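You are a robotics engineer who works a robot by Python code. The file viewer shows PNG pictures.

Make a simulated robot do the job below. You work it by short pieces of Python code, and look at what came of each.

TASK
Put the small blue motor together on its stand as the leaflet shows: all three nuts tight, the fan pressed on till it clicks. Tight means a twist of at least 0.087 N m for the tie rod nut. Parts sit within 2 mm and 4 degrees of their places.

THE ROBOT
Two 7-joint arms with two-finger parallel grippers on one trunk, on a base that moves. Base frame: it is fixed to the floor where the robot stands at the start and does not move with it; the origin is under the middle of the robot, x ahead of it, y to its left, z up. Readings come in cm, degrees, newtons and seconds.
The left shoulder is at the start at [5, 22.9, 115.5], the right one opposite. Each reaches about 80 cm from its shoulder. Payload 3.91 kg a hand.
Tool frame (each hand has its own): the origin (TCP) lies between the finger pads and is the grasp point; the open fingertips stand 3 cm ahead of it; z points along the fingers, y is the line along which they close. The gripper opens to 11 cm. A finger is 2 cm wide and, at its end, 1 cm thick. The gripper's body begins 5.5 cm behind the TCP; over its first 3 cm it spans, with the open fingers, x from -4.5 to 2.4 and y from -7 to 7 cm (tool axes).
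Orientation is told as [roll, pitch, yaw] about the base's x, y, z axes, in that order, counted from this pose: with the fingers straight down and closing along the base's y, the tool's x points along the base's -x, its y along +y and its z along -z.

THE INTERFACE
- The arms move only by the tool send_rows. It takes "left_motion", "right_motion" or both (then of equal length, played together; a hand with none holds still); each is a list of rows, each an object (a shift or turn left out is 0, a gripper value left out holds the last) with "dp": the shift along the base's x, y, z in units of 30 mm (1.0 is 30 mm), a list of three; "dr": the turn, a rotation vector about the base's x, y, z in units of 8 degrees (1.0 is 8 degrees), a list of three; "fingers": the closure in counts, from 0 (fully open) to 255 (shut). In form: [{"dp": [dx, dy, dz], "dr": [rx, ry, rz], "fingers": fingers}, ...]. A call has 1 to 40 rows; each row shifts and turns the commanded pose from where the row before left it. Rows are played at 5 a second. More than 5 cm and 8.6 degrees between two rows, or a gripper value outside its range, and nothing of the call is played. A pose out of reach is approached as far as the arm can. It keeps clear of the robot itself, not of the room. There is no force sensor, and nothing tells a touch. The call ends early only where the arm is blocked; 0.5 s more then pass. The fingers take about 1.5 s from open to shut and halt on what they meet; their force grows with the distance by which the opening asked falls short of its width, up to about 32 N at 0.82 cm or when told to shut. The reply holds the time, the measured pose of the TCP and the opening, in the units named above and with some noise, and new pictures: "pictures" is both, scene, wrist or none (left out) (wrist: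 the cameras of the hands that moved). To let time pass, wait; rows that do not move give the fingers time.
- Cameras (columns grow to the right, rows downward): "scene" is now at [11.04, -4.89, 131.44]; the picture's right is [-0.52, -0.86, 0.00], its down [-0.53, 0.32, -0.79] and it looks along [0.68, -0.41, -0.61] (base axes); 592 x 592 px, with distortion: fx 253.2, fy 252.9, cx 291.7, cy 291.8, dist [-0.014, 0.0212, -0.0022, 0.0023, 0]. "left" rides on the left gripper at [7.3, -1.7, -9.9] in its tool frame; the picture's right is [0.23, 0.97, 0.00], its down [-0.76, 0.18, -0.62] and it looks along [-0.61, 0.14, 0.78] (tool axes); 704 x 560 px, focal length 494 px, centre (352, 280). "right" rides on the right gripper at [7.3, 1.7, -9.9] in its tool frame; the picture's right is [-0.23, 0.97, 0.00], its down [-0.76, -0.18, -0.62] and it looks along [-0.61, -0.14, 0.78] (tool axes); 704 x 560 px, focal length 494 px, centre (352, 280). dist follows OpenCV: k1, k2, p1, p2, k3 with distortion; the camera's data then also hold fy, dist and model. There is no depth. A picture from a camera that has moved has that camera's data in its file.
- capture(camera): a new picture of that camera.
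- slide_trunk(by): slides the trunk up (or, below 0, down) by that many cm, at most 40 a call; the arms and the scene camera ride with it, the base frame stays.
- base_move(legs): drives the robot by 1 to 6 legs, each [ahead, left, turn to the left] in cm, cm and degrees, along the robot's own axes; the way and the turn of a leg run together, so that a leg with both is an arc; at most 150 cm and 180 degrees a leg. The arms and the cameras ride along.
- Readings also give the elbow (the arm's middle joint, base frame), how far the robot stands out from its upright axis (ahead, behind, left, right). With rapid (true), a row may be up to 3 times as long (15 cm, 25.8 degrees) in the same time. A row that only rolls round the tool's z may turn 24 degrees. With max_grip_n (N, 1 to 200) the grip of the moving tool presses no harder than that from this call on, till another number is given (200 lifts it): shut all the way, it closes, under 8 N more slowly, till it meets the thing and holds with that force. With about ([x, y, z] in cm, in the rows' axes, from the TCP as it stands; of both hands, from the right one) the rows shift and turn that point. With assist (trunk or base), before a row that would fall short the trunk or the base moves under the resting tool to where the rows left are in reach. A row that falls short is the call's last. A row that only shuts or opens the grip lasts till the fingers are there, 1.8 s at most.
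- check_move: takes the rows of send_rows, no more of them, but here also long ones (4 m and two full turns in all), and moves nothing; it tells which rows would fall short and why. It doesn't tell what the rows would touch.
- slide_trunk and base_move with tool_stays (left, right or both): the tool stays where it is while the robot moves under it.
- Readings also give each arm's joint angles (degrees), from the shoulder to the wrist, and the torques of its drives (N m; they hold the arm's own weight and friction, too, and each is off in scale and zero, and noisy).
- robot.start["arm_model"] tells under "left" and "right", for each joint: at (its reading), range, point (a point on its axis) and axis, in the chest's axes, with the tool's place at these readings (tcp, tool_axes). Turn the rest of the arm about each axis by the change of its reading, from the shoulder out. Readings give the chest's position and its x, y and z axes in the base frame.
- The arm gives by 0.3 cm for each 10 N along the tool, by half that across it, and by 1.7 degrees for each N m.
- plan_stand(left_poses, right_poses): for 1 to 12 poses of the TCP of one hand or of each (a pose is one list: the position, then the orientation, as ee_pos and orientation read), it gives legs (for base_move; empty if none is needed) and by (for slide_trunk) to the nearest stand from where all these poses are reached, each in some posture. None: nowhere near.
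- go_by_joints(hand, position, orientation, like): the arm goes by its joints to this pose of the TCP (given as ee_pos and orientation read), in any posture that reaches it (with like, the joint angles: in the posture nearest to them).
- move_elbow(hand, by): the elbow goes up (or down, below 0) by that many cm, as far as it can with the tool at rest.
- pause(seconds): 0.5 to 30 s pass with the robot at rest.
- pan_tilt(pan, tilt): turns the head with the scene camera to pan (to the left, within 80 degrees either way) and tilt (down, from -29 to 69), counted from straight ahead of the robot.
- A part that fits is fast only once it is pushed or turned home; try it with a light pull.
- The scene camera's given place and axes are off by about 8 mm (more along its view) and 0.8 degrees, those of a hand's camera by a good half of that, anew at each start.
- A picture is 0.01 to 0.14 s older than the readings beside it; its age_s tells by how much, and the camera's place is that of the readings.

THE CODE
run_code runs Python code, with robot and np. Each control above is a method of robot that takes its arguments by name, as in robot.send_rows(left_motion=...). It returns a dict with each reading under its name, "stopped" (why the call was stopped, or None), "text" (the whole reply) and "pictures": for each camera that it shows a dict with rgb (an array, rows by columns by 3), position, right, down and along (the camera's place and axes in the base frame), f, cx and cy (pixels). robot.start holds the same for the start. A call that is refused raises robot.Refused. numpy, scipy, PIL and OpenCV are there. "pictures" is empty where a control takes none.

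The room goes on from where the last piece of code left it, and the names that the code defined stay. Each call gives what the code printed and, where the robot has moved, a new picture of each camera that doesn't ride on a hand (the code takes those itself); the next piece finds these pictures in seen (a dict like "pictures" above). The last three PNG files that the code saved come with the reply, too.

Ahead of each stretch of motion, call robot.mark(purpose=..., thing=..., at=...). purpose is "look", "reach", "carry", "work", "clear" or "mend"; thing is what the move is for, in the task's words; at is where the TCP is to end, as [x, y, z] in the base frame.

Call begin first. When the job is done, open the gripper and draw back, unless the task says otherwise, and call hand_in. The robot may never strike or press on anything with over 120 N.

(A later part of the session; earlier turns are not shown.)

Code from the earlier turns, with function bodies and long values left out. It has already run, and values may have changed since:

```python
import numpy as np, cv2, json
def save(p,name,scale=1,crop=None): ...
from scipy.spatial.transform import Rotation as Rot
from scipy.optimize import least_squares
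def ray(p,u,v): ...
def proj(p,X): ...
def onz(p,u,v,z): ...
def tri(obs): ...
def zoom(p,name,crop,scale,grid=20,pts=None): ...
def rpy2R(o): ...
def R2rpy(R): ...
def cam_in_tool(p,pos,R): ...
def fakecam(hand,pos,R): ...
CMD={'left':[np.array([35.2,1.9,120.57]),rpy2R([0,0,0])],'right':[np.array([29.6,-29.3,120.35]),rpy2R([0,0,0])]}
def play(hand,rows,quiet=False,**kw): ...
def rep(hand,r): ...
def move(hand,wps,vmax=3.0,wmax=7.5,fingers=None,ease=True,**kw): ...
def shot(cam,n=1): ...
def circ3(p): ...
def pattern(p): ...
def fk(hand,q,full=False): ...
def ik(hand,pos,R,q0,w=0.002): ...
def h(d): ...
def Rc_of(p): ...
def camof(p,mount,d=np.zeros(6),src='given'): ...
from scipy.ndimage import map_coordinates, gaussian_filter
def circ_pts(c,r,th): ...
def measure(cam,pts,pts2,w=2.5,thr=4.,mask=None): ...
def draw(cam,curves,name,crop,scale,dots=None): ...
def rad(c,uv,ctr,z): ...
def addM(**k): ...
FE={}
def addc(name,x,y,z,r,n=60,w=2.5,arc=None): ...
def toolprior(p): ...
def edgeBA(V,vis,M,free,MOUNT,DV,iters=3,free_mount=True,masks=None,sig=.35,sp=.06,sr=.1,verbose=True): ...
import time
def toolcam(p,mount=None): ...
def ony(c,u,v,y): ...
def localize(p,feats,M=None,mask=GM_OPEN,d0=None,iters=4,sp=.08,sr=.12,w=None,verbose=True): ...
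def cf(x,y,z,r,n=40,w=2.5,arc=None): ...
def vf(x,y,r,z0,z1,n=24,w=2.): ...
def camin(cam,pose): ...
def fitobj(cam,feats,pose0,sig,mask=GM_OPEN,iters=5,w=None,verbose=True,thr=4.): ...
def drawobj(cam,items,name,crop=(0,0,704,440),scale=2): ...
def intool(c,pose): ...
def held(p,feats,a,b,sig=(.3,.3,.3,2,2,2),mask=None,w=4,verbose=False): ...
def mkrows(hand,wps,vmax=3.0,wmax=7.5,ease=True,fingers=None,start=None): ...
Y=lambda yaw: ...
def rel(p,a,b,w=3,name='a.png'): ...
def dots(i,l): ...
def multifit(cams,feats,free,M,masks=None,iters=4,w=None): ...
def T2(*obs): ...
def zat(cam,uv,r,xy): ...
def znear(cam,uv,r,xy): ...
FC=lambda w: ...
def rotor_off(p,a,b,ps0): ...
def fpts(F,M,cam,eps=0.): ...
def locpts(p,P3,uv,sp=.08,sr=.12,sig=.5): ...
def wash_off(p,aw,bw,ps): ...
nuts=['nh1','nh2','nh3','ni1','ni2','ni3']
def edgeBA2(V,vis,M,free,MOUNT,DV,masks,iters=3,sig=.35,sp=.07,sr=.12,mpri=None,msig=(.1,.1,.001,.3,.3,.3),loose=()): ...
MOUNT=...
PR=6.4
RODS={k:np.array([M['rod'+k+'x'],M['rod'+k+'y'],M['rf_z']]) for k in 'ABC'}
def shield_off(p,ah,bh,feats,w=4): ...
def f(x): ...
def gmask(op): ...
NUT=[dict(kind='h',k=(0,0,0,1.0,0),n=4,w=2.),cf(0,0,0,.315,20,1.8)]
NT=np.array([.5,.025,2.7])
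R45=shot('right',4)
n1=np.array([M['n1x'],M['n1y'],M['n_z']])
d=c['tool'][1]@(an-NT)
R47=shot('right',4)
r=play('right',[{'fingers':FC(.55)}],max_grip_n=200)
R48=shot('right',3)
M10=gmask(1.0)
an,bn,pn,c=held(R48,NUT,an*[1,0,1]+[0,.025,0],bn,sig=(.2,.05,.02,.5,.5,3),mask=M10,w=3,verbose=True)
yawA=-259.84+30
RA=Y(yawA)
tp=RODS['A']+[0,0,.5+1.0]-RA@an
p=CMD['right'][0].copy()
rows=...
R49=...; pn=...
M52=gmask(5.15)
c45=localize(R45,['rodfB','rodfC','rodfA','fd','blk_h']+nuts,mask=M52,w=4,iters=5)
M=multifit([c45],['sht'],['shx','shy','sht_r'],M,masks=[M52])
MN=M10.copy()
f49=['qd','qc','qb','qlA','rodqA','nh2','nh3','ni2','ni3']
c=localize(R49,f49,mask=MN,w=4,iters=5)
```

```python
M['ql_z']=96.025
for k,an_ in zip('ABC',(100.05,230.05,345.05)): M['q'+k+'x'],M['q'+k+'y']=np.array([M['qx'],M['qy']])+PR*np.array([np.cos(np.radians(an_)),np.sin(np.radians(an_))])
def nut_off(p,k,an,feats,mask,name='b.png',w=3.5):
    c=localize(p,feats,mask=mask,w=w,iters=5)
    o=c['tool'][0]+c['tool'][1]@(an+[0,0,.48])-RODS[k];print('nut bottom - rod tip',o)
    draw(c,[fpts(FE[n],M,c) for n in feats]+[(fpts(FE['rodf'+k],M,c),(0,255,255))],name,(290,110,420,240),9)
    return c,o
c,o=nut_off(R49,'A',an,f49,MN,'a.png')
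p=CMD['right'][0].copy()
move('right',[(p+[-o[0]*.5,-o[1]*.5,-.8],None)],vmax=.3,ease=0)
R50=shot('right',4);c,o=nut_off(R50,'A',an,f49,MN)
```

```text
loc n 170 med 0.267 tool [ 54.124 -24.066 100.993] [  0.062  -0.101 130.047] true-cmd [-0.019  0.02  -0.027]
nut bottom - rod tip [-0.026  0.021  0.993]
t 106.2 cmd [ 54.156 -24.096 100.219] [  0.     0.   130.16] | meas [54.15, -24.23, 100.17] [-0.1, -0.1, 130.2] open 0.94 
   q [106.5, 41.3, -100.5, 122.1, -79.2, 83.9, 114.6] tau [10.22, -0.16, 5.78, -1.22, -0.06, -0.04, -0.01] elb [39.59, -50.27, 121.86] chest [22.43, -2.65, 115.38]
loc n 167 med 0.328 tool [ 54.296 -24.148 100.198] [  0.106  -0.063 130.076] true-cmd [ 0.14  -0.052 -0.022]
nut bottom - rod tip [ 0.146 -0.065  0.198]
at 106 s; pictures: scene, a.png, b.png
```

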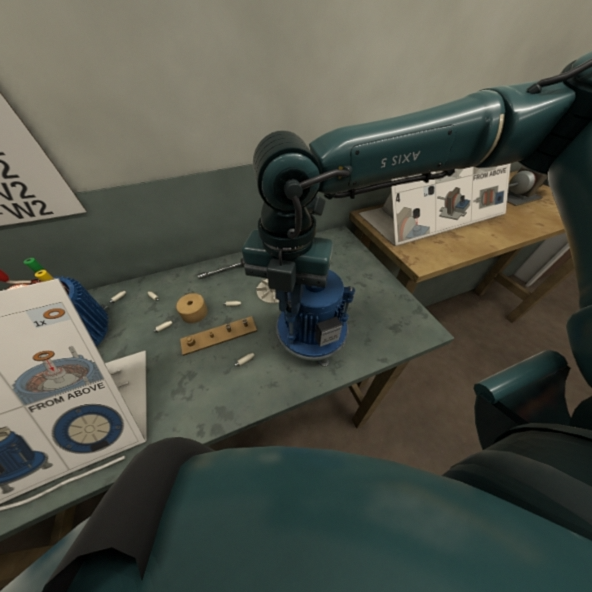

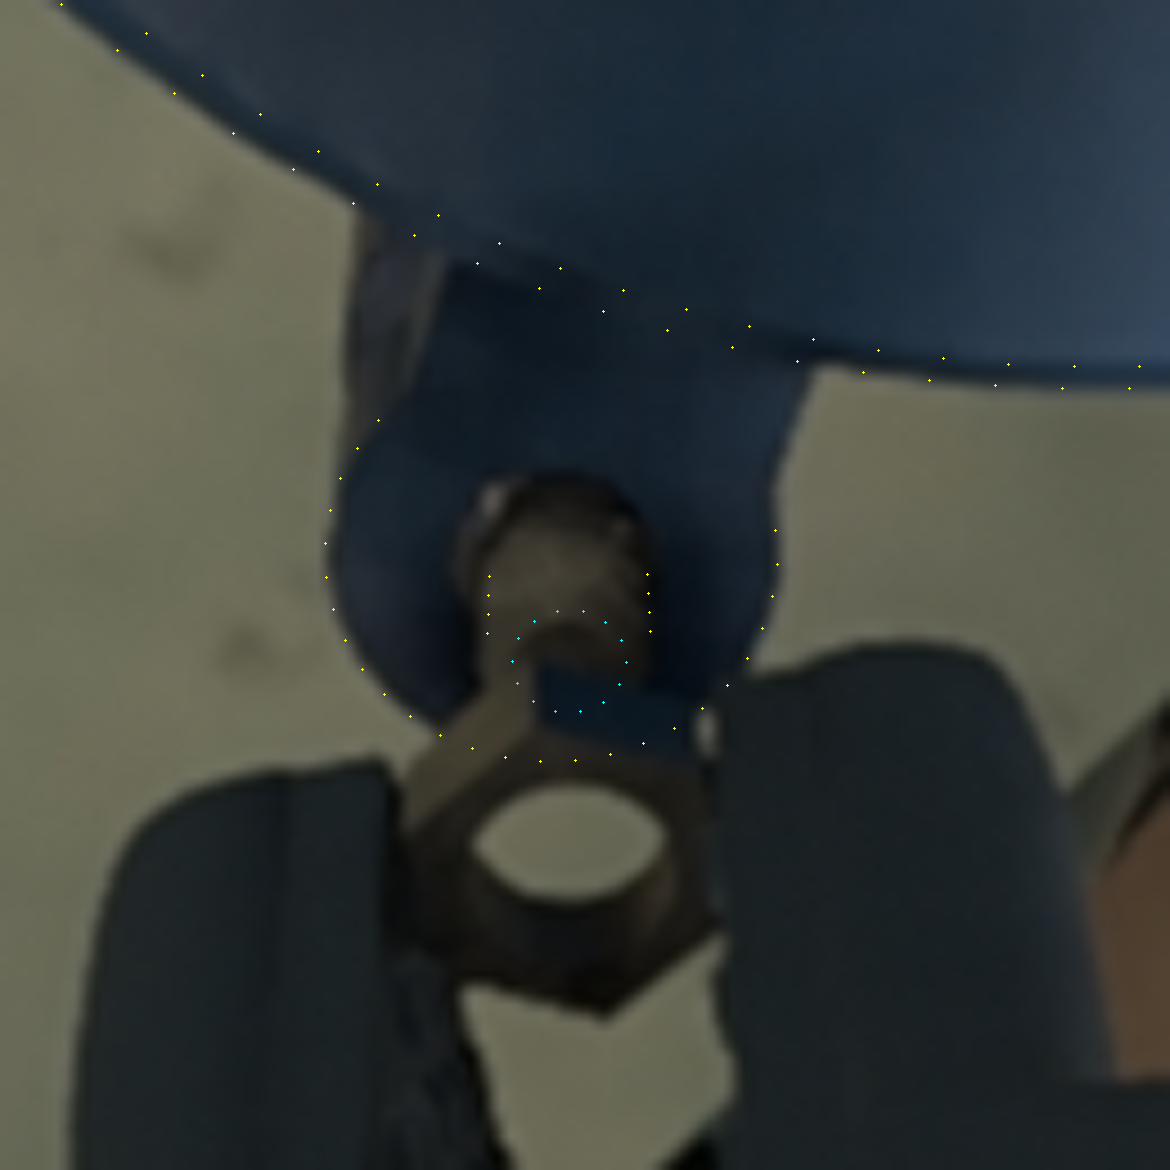

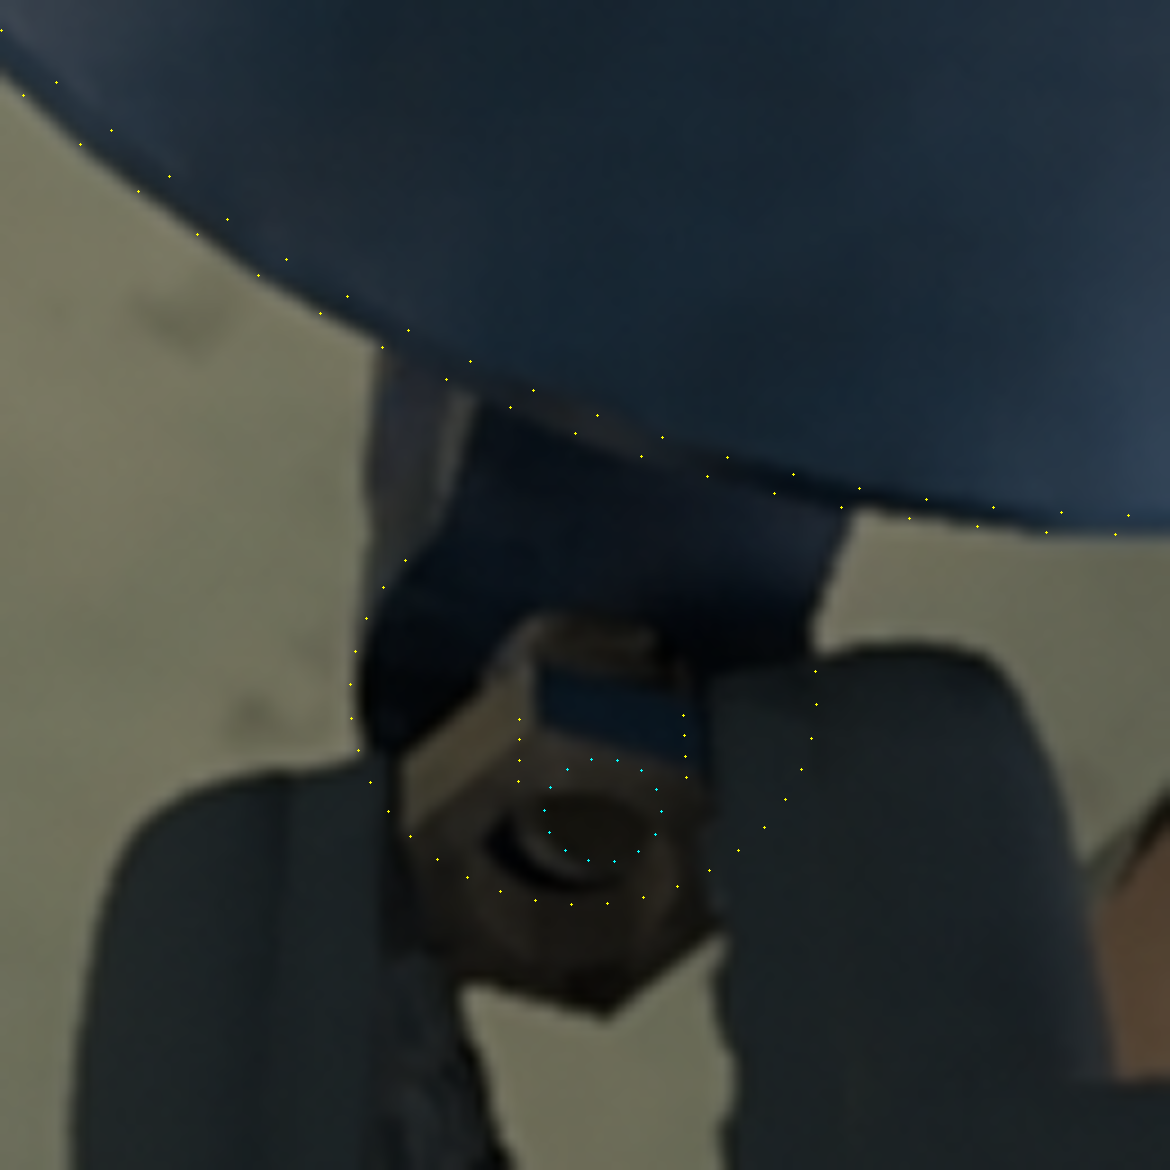

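```python
p=CMD['right'][0].copy()
move('right',[(p+[-.07,.05,-.03],None)],vmax=.3,ease=0)
R51=shot('right',6);c,o=nut_off(R51,'A',an,f49,MN)
def bright(p,name,crop,scale,g=.6):
    im=p['rgb'][crop[1]:crop[3],crop[0]:crop[2]].astype(float);im=np.clip((im/np.percentile(im,99))**g*255,0,255).astype(np.uint8);save(im,name,scale)
bright(R51,'a.png',(320,165,390,235),14)
```

```text
t 106.6 cmd [ 54.086 -24.046 100.189] [  0.     0.   130.16] | meas [54.12, -24.07, 99.97] [-0.1, -0.1, 130.1] open 0.94 
   q [106.4, 41.4, -100.5, 122.2, -79.4, 83.8, 114.8] tau [10.12, -1.12, 5.76, -0.66, -0.09, -0.09, 0.07] elb [39.9, -50.26, 121.87] chest [22.43, -2.65, 115.38]
loc n 165 med 0.291 tool [ 54.229 -24.115 100.106] [  0.09   -0.088 129.983] true-cmd [ 0.142 -0.069 -0.084]
nut bottom - rod tip [ 0.077 -0.03   0.105]
at 107 s; pictures: scene, b.png, a.png
```

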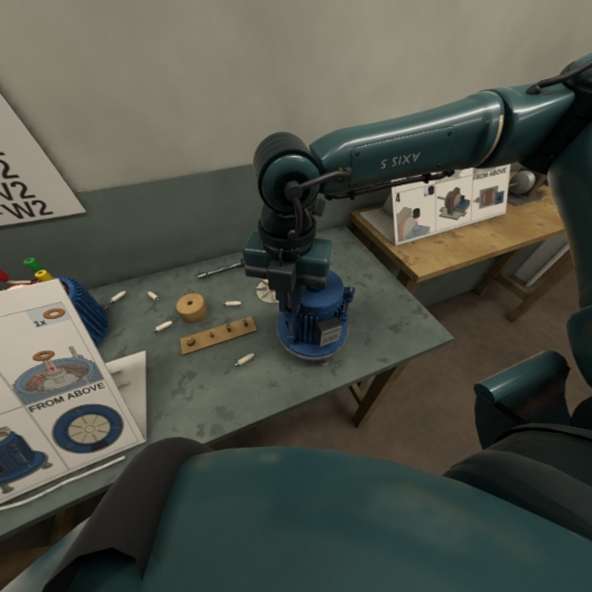

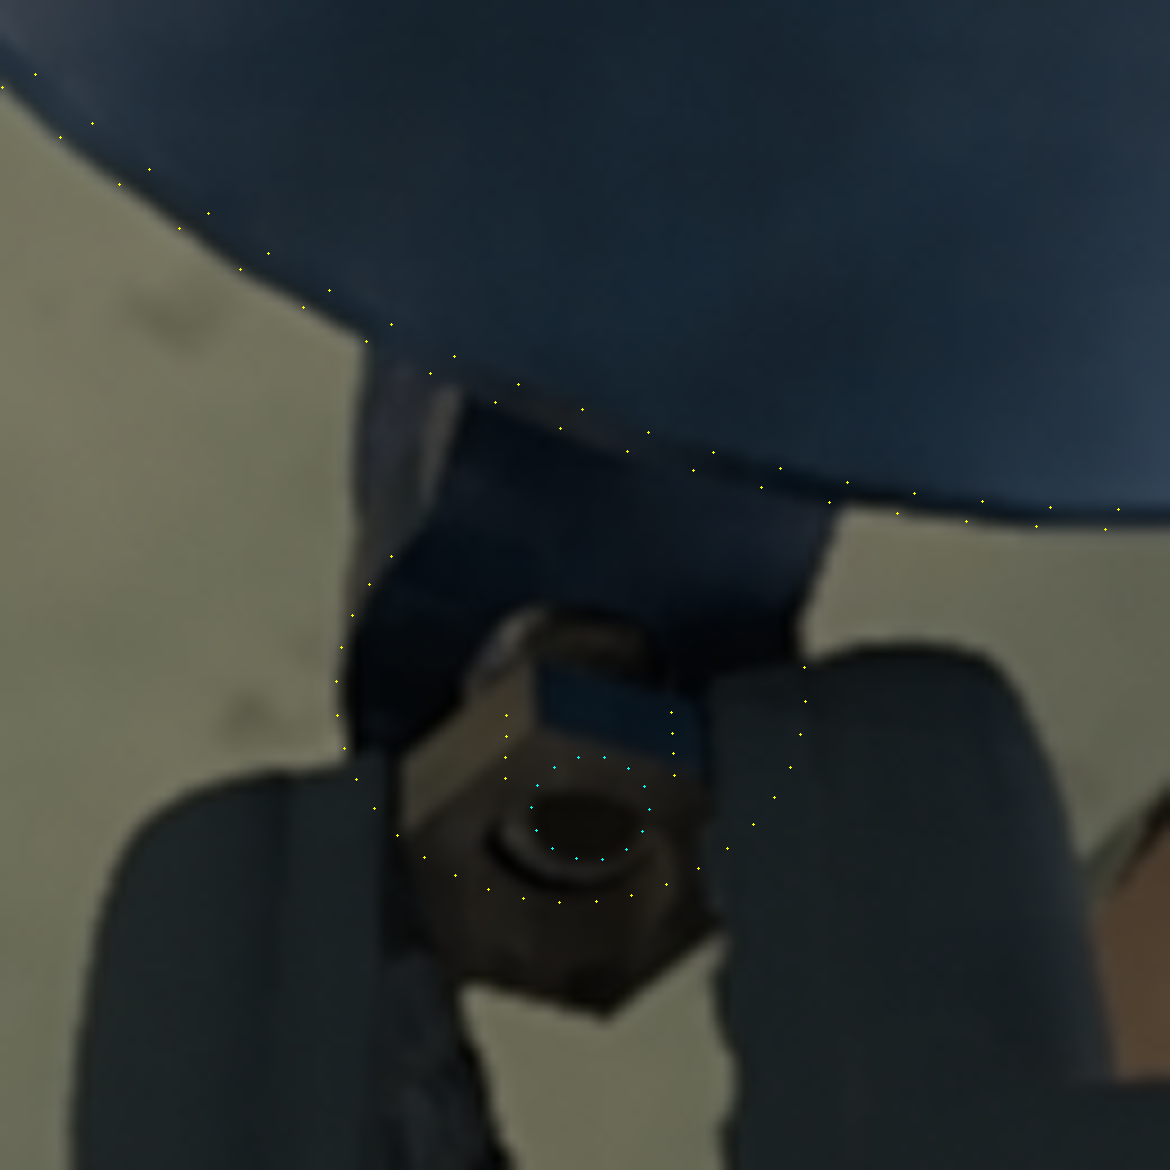

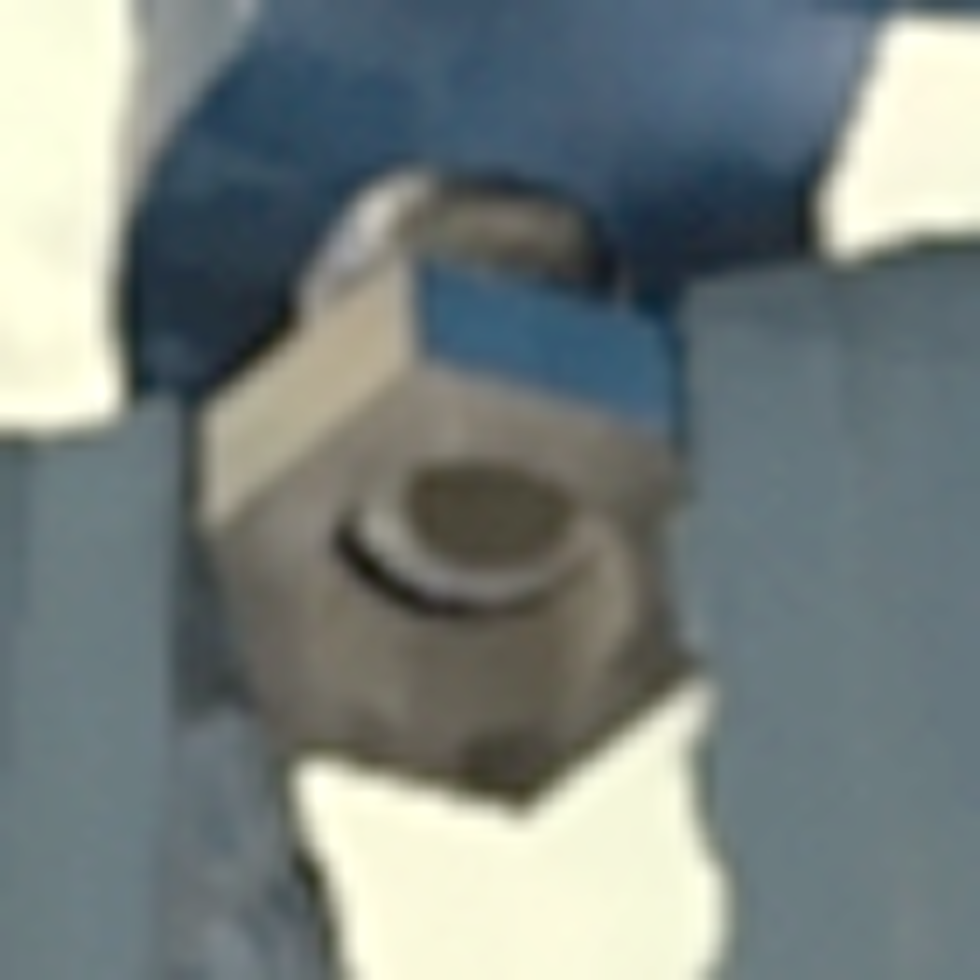

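```python
def yawof(R): return R2rpy(R)[2]
def arc_rows(dyaw,an,dz=0.,step=8.4,fingers=None,start=None):
    p,R=start if start is not None else CMD['right'];ax=p+R@an
    n=int(np.ceil(abs(dyaw)/step));rows=[]
    for i in range(1,n+1):
        Q=Rot.from_euler('z',dyaw*i/n,degrees=True).as_matrix()@R;q=ax+[0,0,dz*i/n]-Q@an
        row={'dp':((q-p)/3).tolist(),'dr':[0,0,dyaw/n/8]}
        if fingers is not None: row['fingers']=float(fingers)
        rows.append(row);p=q
    return rows
robot.mark(purpose="work", thing="tie rod nut", at=[54.4,-23.95,99.8])
p=CMD['right'][0].copy()
move('right',[(p+[-.06,.02,-.05],None),(p+[-.06,.02,-.36],None)],vmax=.15,ease=0)
R52=shot('right',4);c,o=nut_off(R52,'A',an,f49,MN,'c.png')
play('right',arc_rows(-60,an))
R53=shot('right',4);c,o=nut_off(R53,'A',an,f49,MN,'c.png')
im=np.hstack([x['rgb'][130:250,295:415] for x in (R52,R53)]).astype(float);save(np.clip((im/np.percentile(im,99))**.6*255,0,255).astype(np.uint8),'a.png',6)
```

```text
t 107.6 cmd [ 54.026 -24.026  99.829] [  0.     0.   130.16] | meas [54.03, -24.02, 99.76] [0.0, -0.2, 130.2] open 0.94 
   q [106.0, 41.3, -100.8, 122.5, -79.8, 83.5, 115.0] tau [10.96, -0.8, 6.3, -0.89, 0.07, 0.07, 0.01] elb [39.67, -50.53, 121.56] chest [22.43, -2.65, 115.38]
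loc n 159 med 0.367 tool [ 54.136 -24.056  99.749] [  0.104  -0.061 130.059] true-cmd [ 0.11 -0.03 -0.08]
nut bottom - rod tip [-0.014  0.027 -0.251]
t 109.7 cmd [ 54.582 -23.953  99.829] [ 0.    0.   70.16] | meas [54.76, -23.96, 99.72] [-0.2, -0.2, 70.0] open 0.94 
   q [117.4, 37.8, -114.0, 121.5, -74.8, 73.5, 172.7] tau [11.06, -0.84, 5.17, -0.44, 0.45, 0.93, 0.07] elb [39.25, -49.08, 126.75] chest [22.31, -2.68, 115.47]
loc n 162 med 0.158 tool [ 54.657 -23.959  99.667] [-0.266 -0.256 69.773] true-cmd [ 0.075 -0.006 -0.163]
nut bottom - rod tip [-0.026  0.064 -0.335]
at 110 s; pictures: scene, c.png, a.png
```

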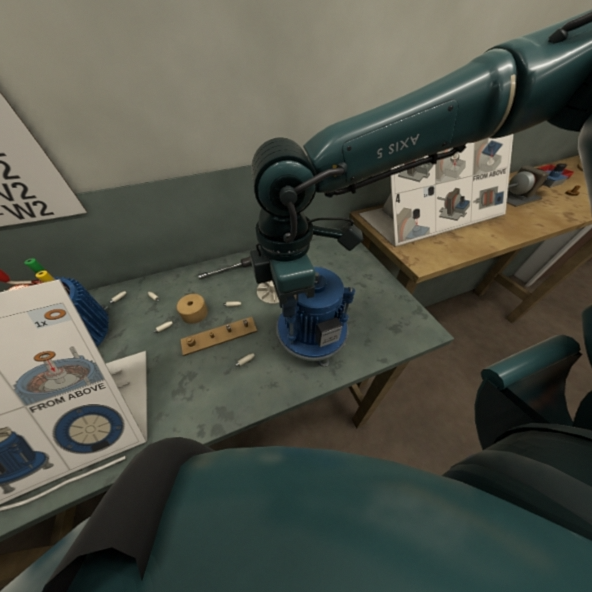

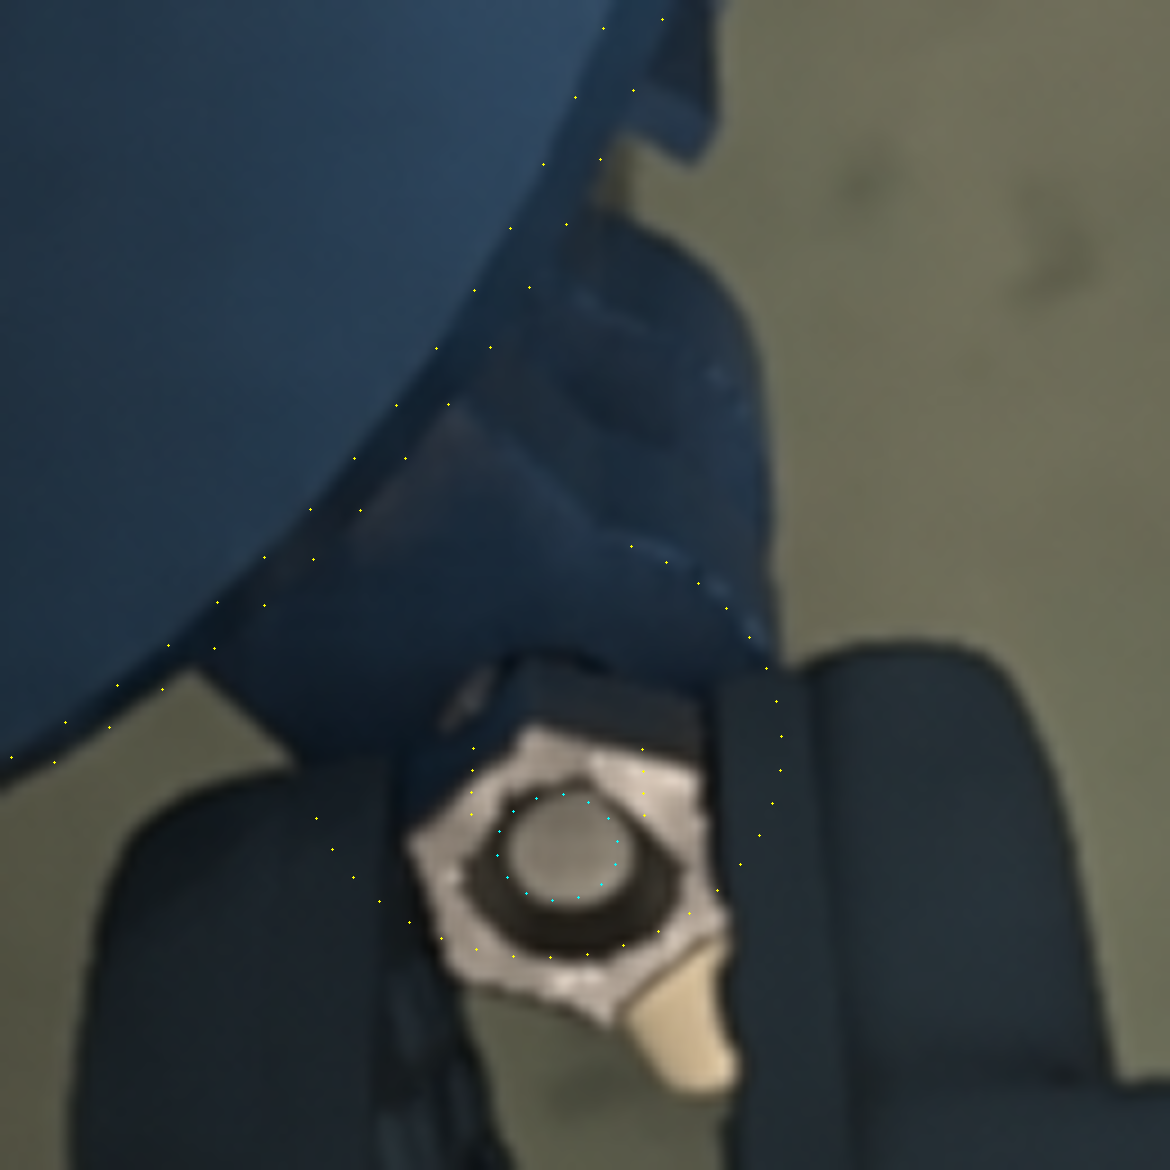

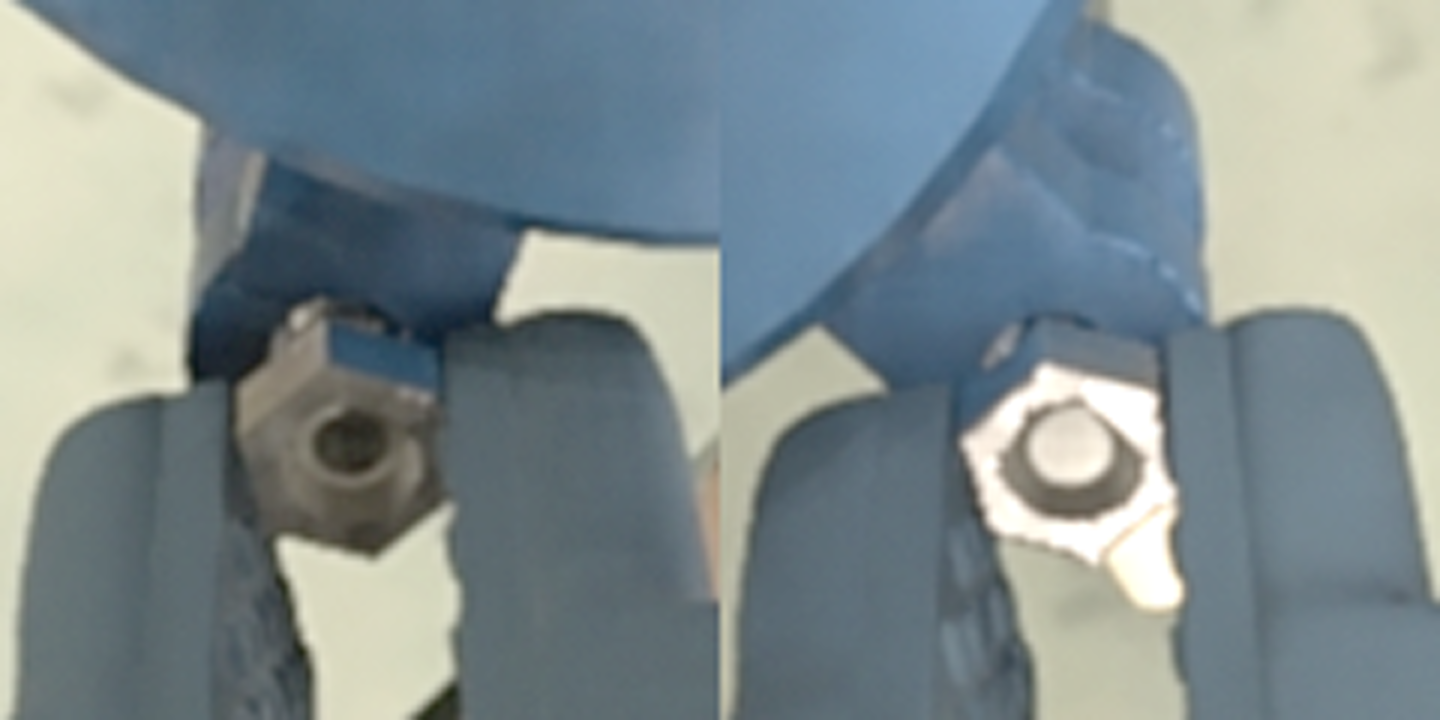

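```python
play('right',[{'fingers':FC(1.55)}],quiet=True)
R54=shot('right',4);M15=gmask(1.55)
c54=localize(R54,['qd','qc','qb','qlA'],mask=M15,w=3.5,iters=5)
def nutfit(p,c,k,z0,ang,mask,name=None):
    pn=fitobj(c,NUT,[*RODS[k][:2],z0,0,0,ang],[.05,.05,.3,.01,.01,10],mask=mask,w=3,thr=2.5)
    print('nut top z',pn[2].round(3),'gap to lug',(pn[2]-.48-M['ql_z']).round(3),'angle',(pn[5]%60).round(1),'in tool',intool(c,pn)[0])
    return pn
pn=nutfit(R54,c54,'A',96.9,70.16+90,M15)
play('right',arc_rows(60,an))
R55=shot('right',4)
c55=localize(R55,['qd','qc','qb','qlA','nh2','nh3','ni2','ni3'],mask=M15,w=3.5,iters=5)
pn=nutfit(R55,c55,'A',pn[2],pn[5],M15)
def pair(ps,name,crop=(295,130,415,250),scale=6):
    im=np.hstack([x['rgb'][crop[1]:crop[3],crop[0]:crop[2]] for x in ps]).astype(float);save(np.clip((im/np.percentile(im,99))**.6*255,0,255).astype(np.uint8),name,scale)
pair([R54,R55],'a.png')
```

```text
loc n 137 med 0.206 tool [ 54.487 -24.069  99.78 ] [-0.093 -0.002 70.02 ] true-cmd [-0.095 -0.115 -0.05 ]
fit n 37 med 0.444 pose [ 54.472 -24.509  96.87   -0.      0.    159.887] sd [0.024 0.038 0.074 0.01  0.01  2.366]
nut top z 96.87 gap to lug 0.365 angle 39.9 in tool [ 0.419 -0.132  2.91 ]
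t 112.2 cmd [ 54.026 -24.026  99.829] [  0.     0.   130.16] | meas [54.01, -24.2, 99.74] [-0.1, 0.0, 130.3] open 1.56 
   q [113.7, 39.9, -109.1, 122.6, -76.5, 77.5, 113.7] tau [10.01, -0.35, 5.78, -1.13, -0.07, 0.07, -0.02] elb [39.35, -50.04, 124.74] chest [22.34, -2.6, 115.3]
loc n 177 med 0.357 tool [ 54.1   -24.078  99.777] [  0.047  -0.072 130.048] true-cmd [ 0.073 -0.052 -0.053]
fit n 36 med 0.416 pose [ 54.481 -24.534  97.     -0.     -0.    157.712] sd [0.021 0.037 0.072 0.01  0.01  2.558]
nut top z 97.0 gap to lug 0.495 angle 37.7 in tool [ 0.598 -0.     2.776]
at 112 s; pictures: scene, a.png
```

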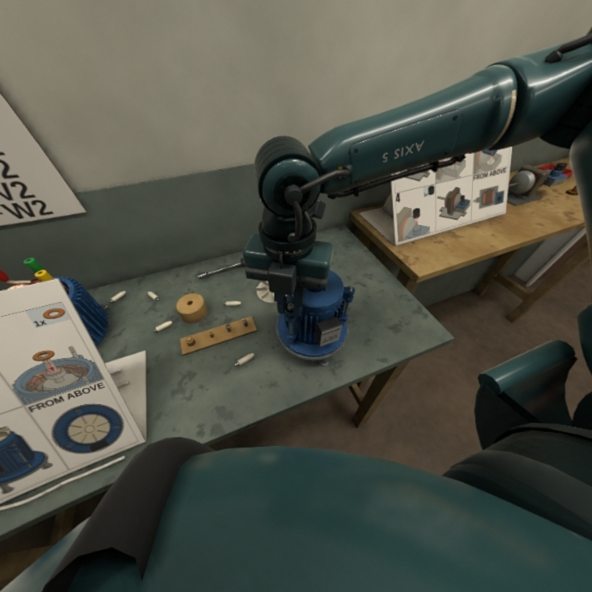

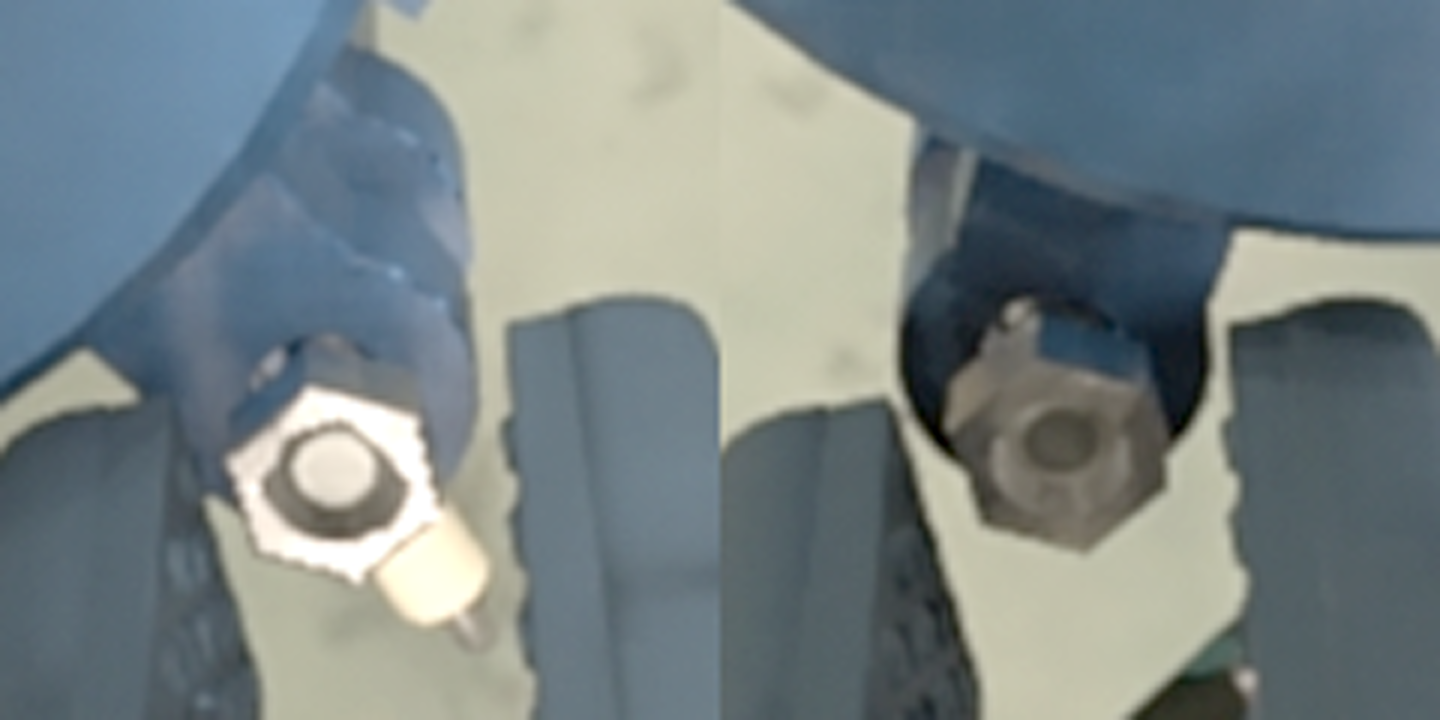

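```python
def nutdepth(p,k,ang,dz0,mask,name=None,verbose=True):
    """nut top above the rod tip, from one picture: both share one axis"""
    c=camof(p,MOUNT,toolprior(p));c['f32']=c['rgb'].astype(np.float32)
    x=np.array([*RODS[k][:2],dz0,ang]);zt_=RODS[k][2]
    def feats(x): return [dict(kind='h',k=(x[0],x[1],zt_+x[2],1.0,x[3]),n=5,w=1.6),cf(x[0],x[1],zt_+x[2],.325,12,1.4,'far'),cf(x[0],x[1],zt_,.203,14,1.3)]
    # coarse search on the hexagon
    best=None;g=np.linalg.norm(np.stack([cv2.Sobel(c['f32'],cv2.CV_32F,1,0),cv2.Sobel(c['f32'],cv2.CV_32F,0,1)]),axis=(0,3));g=np.sqrt(g)*(mask==0)
    for dx in np.arange(-.2,.21,.04):
        for dy in np.arange(-.2,.21,.04):
            xx=x+[dx,dy,0,0];uv=proj(c,np.vstack([fpts(F,{},c) for F in feats(xx)]));s=map_coordinates(g,[uv[:,1],uv[:,0]],order=1).sum()
            if best is None or s>best[0]: best=(s,xx)
    x=best[1]
    for it in range(5):
        data=[]
        for i,F in enumerate(feats(x)):
            q,n,ok=measure(c,fpts(F,{},c),fpts(F,{},c,.01),F['w'],thr=1.5,mask=mask)
            if ok.any(): data.append((i,q[ok],n[ok],ok))
        def res(x): F=feats(x);return np.concatenate([((np.atleast_2d(proj(c,fpts(F[i],{},c)[ok]))-q)*n).sum(1) for i,q,n,ok in data])
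        x=least_squares(lambda y:np.r_[(lambda r:np.sign(r)*np.sqrt(np.log1p(r*r)))(res(y)/.5),(y[2]-dz0)/.3,(y[3]-ang)/15],x,x_scale=[.1,.1,.1,3]).x
    it_=c['tool'][1].T@(np.r_[x[:2],zt_+x[2]]-c['tool'][0])
    if verbose: print('nut top over tip %.3f angle %.1f med %.2f'%(x[2],x[3]%60,np.median(abs(res(x)))),'in tool',it_)
    if name:
        c2=dict(c);im=c['rgb'].astype(float);c2['rgb']=np.clip((im/np.percentile(im[165:240,320:390],99))**.6*255,0,255).astype(np.uint8)
        draw(c2,[fpts(F,{},c) for F in feats(x)],name,(315,165,395,245),8)
    return x,it_
for p_ in (R52,R53,R54,R55): nutdepth(p_,'A',40,.17,M10 if p_ in (R52,R53) else M15) if False else None
for p_,m_ in ((R52,M10),(R53,M10),(R54,M15),(R55,M15)): nutdepth(p_,'A',40,.17,m_)
play('right',[{'fingers':FC(.55)}],quiet=True)
play('right',[{'dp':[0,0,-.25/3]},{}])
R56=shot('right',4);nutdepth(R56,'A',40,.15,M10,'a.png')
play('right',arc_rows(-54,an))
R57=shot('right',4);nutdepth(R57,'A',46,.12,M10,'b.png')
```

```text
nut top over tip 0.237 angle 38.7 med 0.25 in tool [0.556 0.013 2.797]
nut top over tip 0.187 angle 39.9 med 0.22 in tool [0.539 0.018 2.8  ]
nut top over tip 0.210 angle 41.7 med 0.32 in tool [ 0.424 -0.068  2.818]
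nut top over tip 0.180 angle 40.6 med 0.31 in tool [ 0.57  -0.028  2.847]
t 113.3 cmd [ 54.026 -24.026  99.579] [  0.     0.   130.16] | meas [54.05, -24.17, 99.73] [-0.1, 0.2, 130.2] open 0.96 
   q [113.6, 39.8, -109.1, 122.7, -76.7, 77.5, 113.8] tau [8.92, -1.87, 4.45, -0.27, 0.36, -0.05, 0.09] elb [39.16, -49.72, 124.99] chest [22.32, -2.61, 115.32]
nut top over tip 0.165 angle 39.9 med 0.45 in tool [0.621 0.033 2.723]
t 115.1 cmd [ 54.527 -23.934  99.579] [ 0.    0.   76.16] | meas [54.44, -23.82, 99.78] [-0.4, 0.0, 76.0] open 0.96 
   q [117.3, 37.8, -113.6, 121.6, -74.9, 74.0, 166.7] tau [9.34, -1.58, 3.96, -0.32, 0.2, 0.0, 0.04] elb [39.32, -48.62, 126.24] chest [22.26, -2.73, 115.48]
nut top over tip 0.165 angle 44.2 med 0.17 in tool [0.609 0.027 2.724]
at 115 s; pictures: scene, a.png, b.png
```

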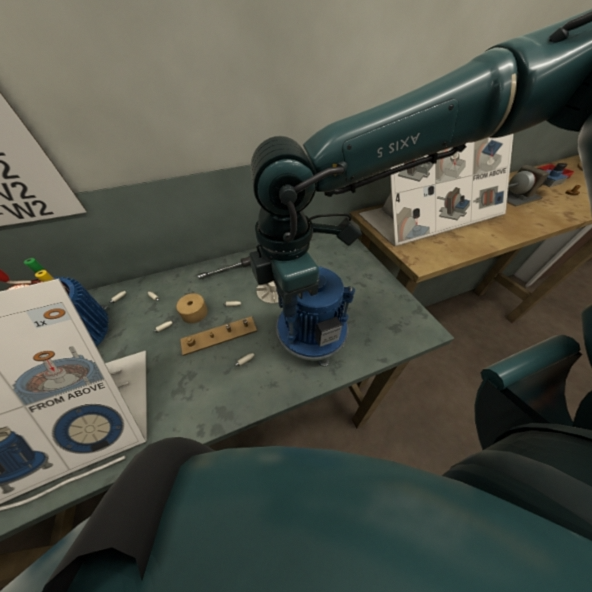

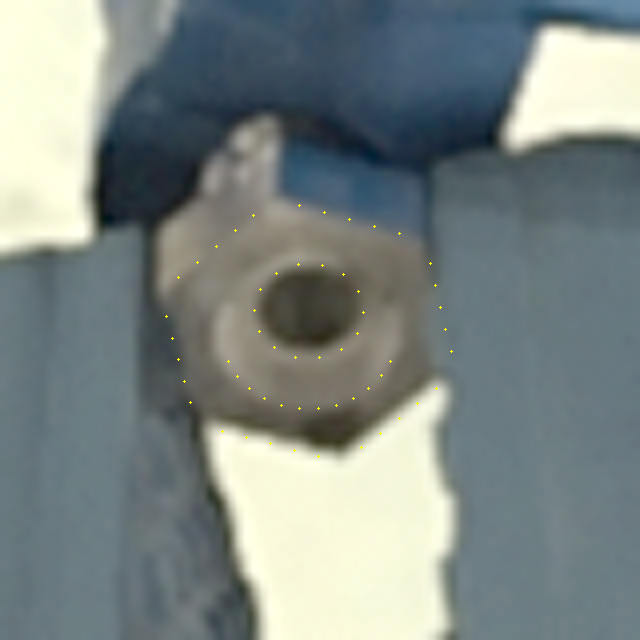

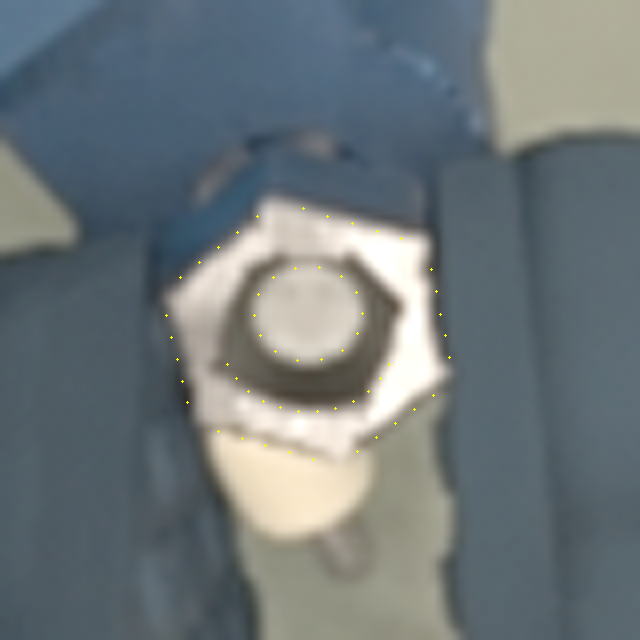

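```python
AN=np.array([.5,.025,2.9]);OPEN=1.5;GRIP=.55
class Job: pass
def seg(p0,y0,p1,y1,n):
    """rows from axis point p0 at yaw y0 to axis point p1 at yaw y1"""
    rows=[];q0=p0-Y(y0)@J.an;wt=np.ones(n);
    if n>3: wt[0]=wt[-1]=.7
    s=np.cumsum(wt)/wt.sum();yp=y0
    for u in s:
        y=y0+(y1-y0)*u;q=p0+(p1-p0)*u-Y(y)@J.an
        rows.append({'dp':((q-q0)/3).tolist(),'dr':[0,0,(y-yp)/8]});q0=q;yp=y
    return rows
def axis_now(): return CMD['right'][0]+CMD['right'][1]@J.an
def measure_nut(p,mask,ang,name=None):
    x,it_=nutdepth(p,J.k,ang,J.h,mask,name,verbose=False);return x[2],x[3]%60,it_
def cycle(n=1,dz=.0167):
    for i in range(n):
        # grip, turn, let go
        J.ze=max(J.zs-dz,J.zmin);e=np.r_[J.xe,J.ze]
        rows=[{'fingers':FC(GRIP)}]+seg(axis_now(),J.y0,e,J.y1,4)
        r=play('right',rows,quiet=True,rapid=True);op=r['right_opening'];t7=r['right_joint torques'][4:];dq=(r['right_orientation'][2]-J.y1+180)%360-180
        pe=shot('right',2);he,ae,ie=measure_nut(pe,M10,(J.y1+90)%60)
        J.zs=J.ze;s=np.r_[J.xs,J.zs]
        if op>J.oplim:
            print('resists: opening',op,t7,'angle lag',(ae-J.y1-90+30)%60-30);return False
        rows=[{'fingers':FC(OPEN)}]+seg(axis_now(),J.y1,s,J.y0,4)
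        r=play('right',rows,quiet=True,rapid=True)
        p=shot('right',3);h,a_,it_=measure_nut(p,M15,(J.y0+90)%60,'a.png');J.n+=1
        J.h=.5*(J.h-dz)+.25*(h+he);err=it_-J.an
        print('%2d t %.0f open %.2f tau567 %s yawerr %.1f | h %.3f %.3f lag %.1f %.1f | start err %s'%(J.n,r['time'],op,t7,dq,he,h,(ae-J.y1-90+30)%60-30,(a_-J.y0-90+30)%60-30,err.round(2)))
        J.xs=J.xs+.4*(Y(J.y0)@[err[0],err[1],0])[:2]
    return True
J=Job();J.k='A';J.an=AN;J.y0=-223.84;J.y1=-283.84;J.h=.165;J.n=2;J.oplim=1.02
J.zmin=96.02+3.3+.2-2.9
ax=np.array([54.026,-24.026,0])+Y(-229.84)@an;J.xs=ax[:2].copy();J.xe=ax[:2]+(Y(J.y1)@[-.07,-.05,0])[:2];J.zs=96.752+J.h+.05
print(J.xs,J.xe,axis_now())
play('right',[{'fingers':FC(OPEN)}]+seg(axis_now(),J.y1,np.r_[J.xs,J.zs],J.y0,4),rapid=True)
p=shot('right',3);print(measure_nut(p,M15,(J.y0+90)%60,'b.png'))
cycle(3)
```

```text
[ 54.367 -24.471] [ 54.432 -24.415] [ 54.383 -24.413  96.679]
t 116.7 cmd [ 54.023 -24.106  99.867] [  0.     0.   136.16] | meas [54.07, -24.24, 99.88] [0.0, 0.0, 136.3] open 1.47 
   q [112.9, 39.9, -109.0, 122.5, -77.1, 77.7, 107.7] tau [10.71, -0.56, 5.78, -0.98, -0.11, 0.05, 0.01] elb [39.43, -49.58, 125.03] chest [22.39, -2.66, 115.67]
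(np.float64(0.15400852886907487), np.float64(46.273852963547014), array([0.524, 0.053, 2.868]))
 3 t 120 open 0.95 tau567 [0.1, 0.16, -0.03] yawerr -0.1 | h 0.137 0.148 lag -0.3 0.7 | start err [-0.01  0.02  0.01]
 4 t 123 open 0.95 tau567 [-0.14, 0.26, 0.04] yawerr -0.4 | h 0.121 0.122 lag 0.8 -0.1 | start err [ 0.01 -0.06  0.04]
 5 t 127 open 0.95 tau567 [0.11, 0.11, 0.06] yawerr 0.0 | h 0.101 0.096 lag -2.5 0.3 | start err [-0.09 -0.05  0.03]
at 127 s; pictures: scene, b.png, a.png
```

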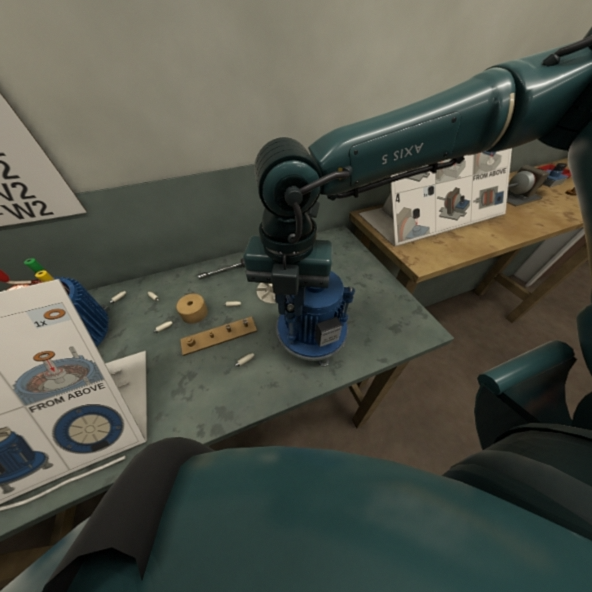

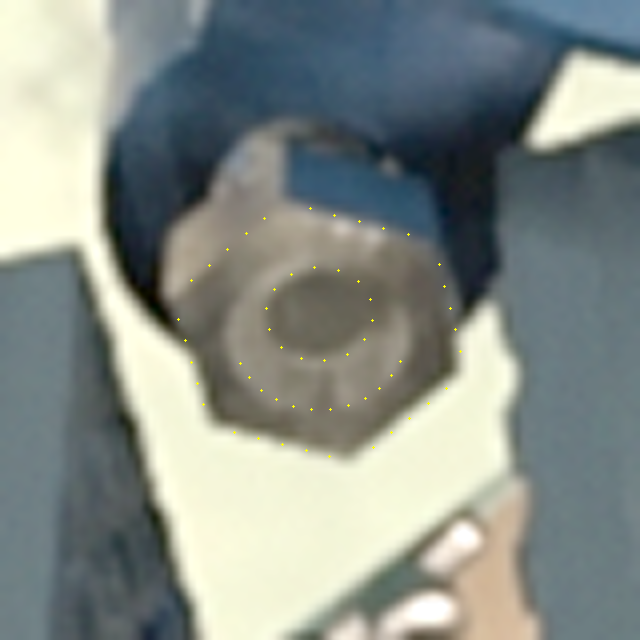

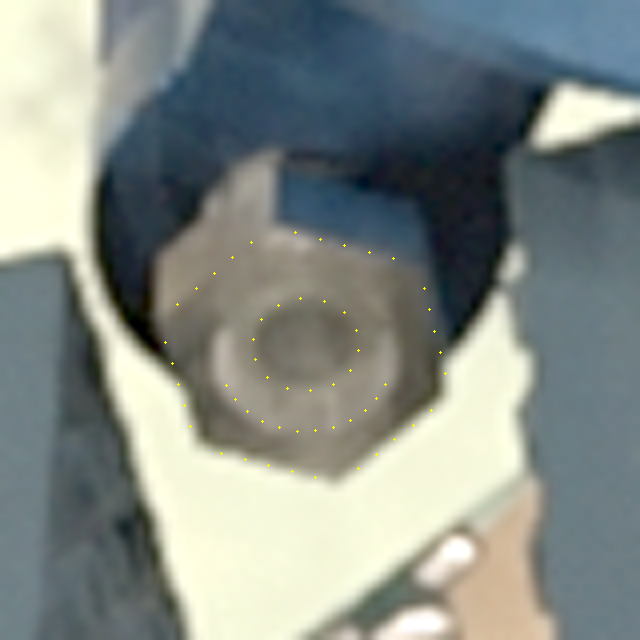

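```python
t0=time.time();cycle(12);print(time.time()-t0)
```

```text
6 t 130 open 0.92 tau567 [0.47, -0.16, 0.07] yawerr -0.4 | h 0.097 0.088 lag -1.4 -0.2 | start err [ 0.03 -0.    0.02]
 7 t 135 open 0.94 tau567 [0.06, 0.14, -0.06] yawerr -0.2 | h 0.077 0.067 lag -5.8 0.7 | start err [0.05 0.02 0.01]
 8 t 138 open 0.93 tau567 [0.33, 0.25, 0.06] yawerr -0.4 | h 0.053 0.048 lag 2.0 1.5 | start err [ 0.13 -0.08  0.03]
 9 t 142 open 0.93 tau567 [0.12, 0.79, 0.06] yawerr 0.0 | h 0.037 0.035 lag 5.5 0.9 | start err [-0.01 -0.01  0.13]
10 t 145 open 0.94 tau567 [0.37, -0.35, -0.04] yawerr -0.2 | h 0.022 0.016 lag -7.4 0.9 | start err [ 0.12 -0.05  0.08]
11 t 148 open 0.95 tau567 [0.25, 0.75, 0.04] yawerr -0.3 | h 0.020 0.010 lag -0.4 -1.1 | start err [-0.12  0.04  0.13]
12 t 152 open 0.92 tau567 [0.13, -0.44, -0.04] yawerr -0.2 | h -0.010 -0.009 lag -4.2 0.7 | start err [-0.05  0.05  0.04]
13 t 155 open 0.97 tau567 [0.37, -0.9, -0.05] yawerr -0.7 | h -0.021 -0.039 lag -3.0 0.7 | start err [0.01 0.02 0.1 ]
14 t 158 open 0.93 tau567 [0.31, 0.24, 0.07] yawerr -0.5 | h -0.038 -0.060 lag -1.9 0.7 | start err [ 0.02 -0.03  0.12]
15 t 162 open 0.93 tau567 [0.37, -0.42, 0.03] yawerr -0.4 | h -0.051 -0.078 lag -1.1 0.7 | start err [0.08 0.11 0.18]
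16 t 165 open 0.94 tau567 [-0.02, -0.02, 0.09] yawerr -0.2 | h -0.055 -0.099 lag 0.0 0.5 | start err [ 0.03 -0.03  0.18]
17 t 169 open 0.95 tau567 [0.53, -0.07, 0.03] yawerr -0.1 | h -0.069 -0.123 lag 1.1 0.9 | start err [0.04 0.04 0.09]
120.90440154075623
at 169 s; pictures: scene, a.png
```

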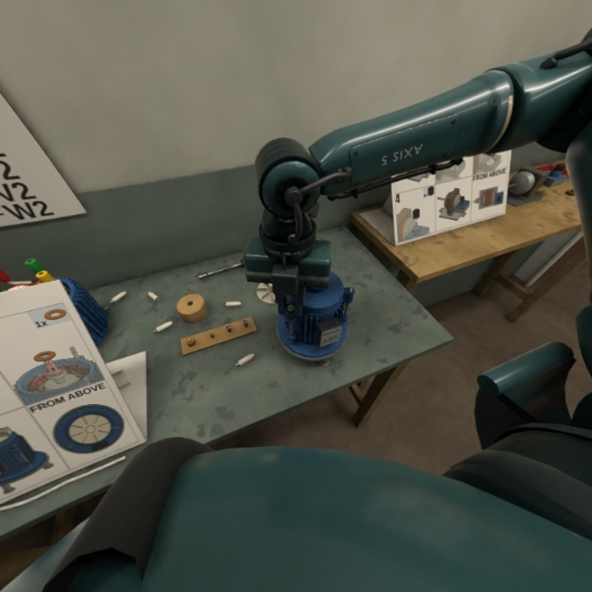

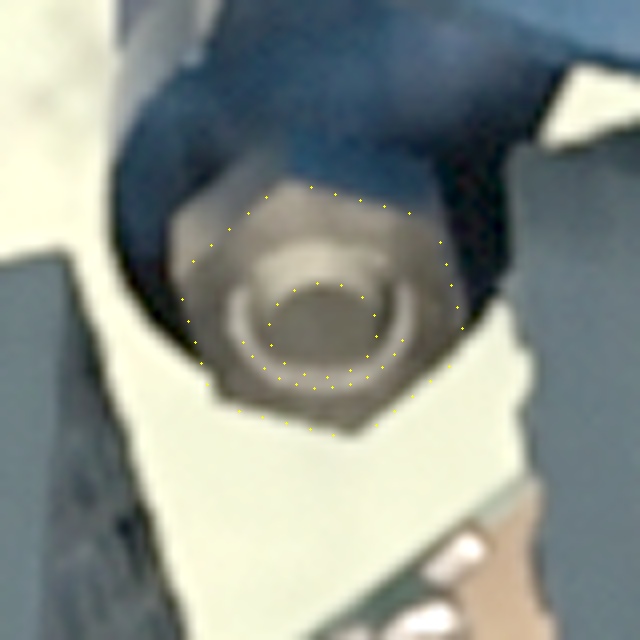

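```python
J.zmin=96.47;J.zs=96.55
play('right',seg(axis_now(),J.y0,np.r_[J.xs,J.zs],J.y0,1),quiet=True)
cycle(4)
```

```text
18 t 173 open 0.97 tau567 [-0.01, 0.49, 0.09] yawerr -0.3 | h -0.107 -0.153 lag -2.1 -0.1 | start err [-0.03 -0.11 -0.03]
19 t 176 open 0.95 tau567 [0.27, 0.11, 0.04] yawerr -0.4 | h -0.093 -0.180 lag -1.2 -0.5 | start err [-0.01  0.01 -0.02]
20 t 179 open 0.94 tau567 [0.26, -0.54, 0.03] yawerr -0.6 | h -0.101 -0.183 lag -2.1 -0.0 | start err [ 0.   -0.04  0.06]
21 t 183 open 0.93 tau567 [0.23, 0.2, -0.01] yawerr -0.2 | h -0.133 -0.196 lag -1.7 -0.3 | start err [-0.02  0.02  0.11]
at 183 s; pictures: scene, a.png
```

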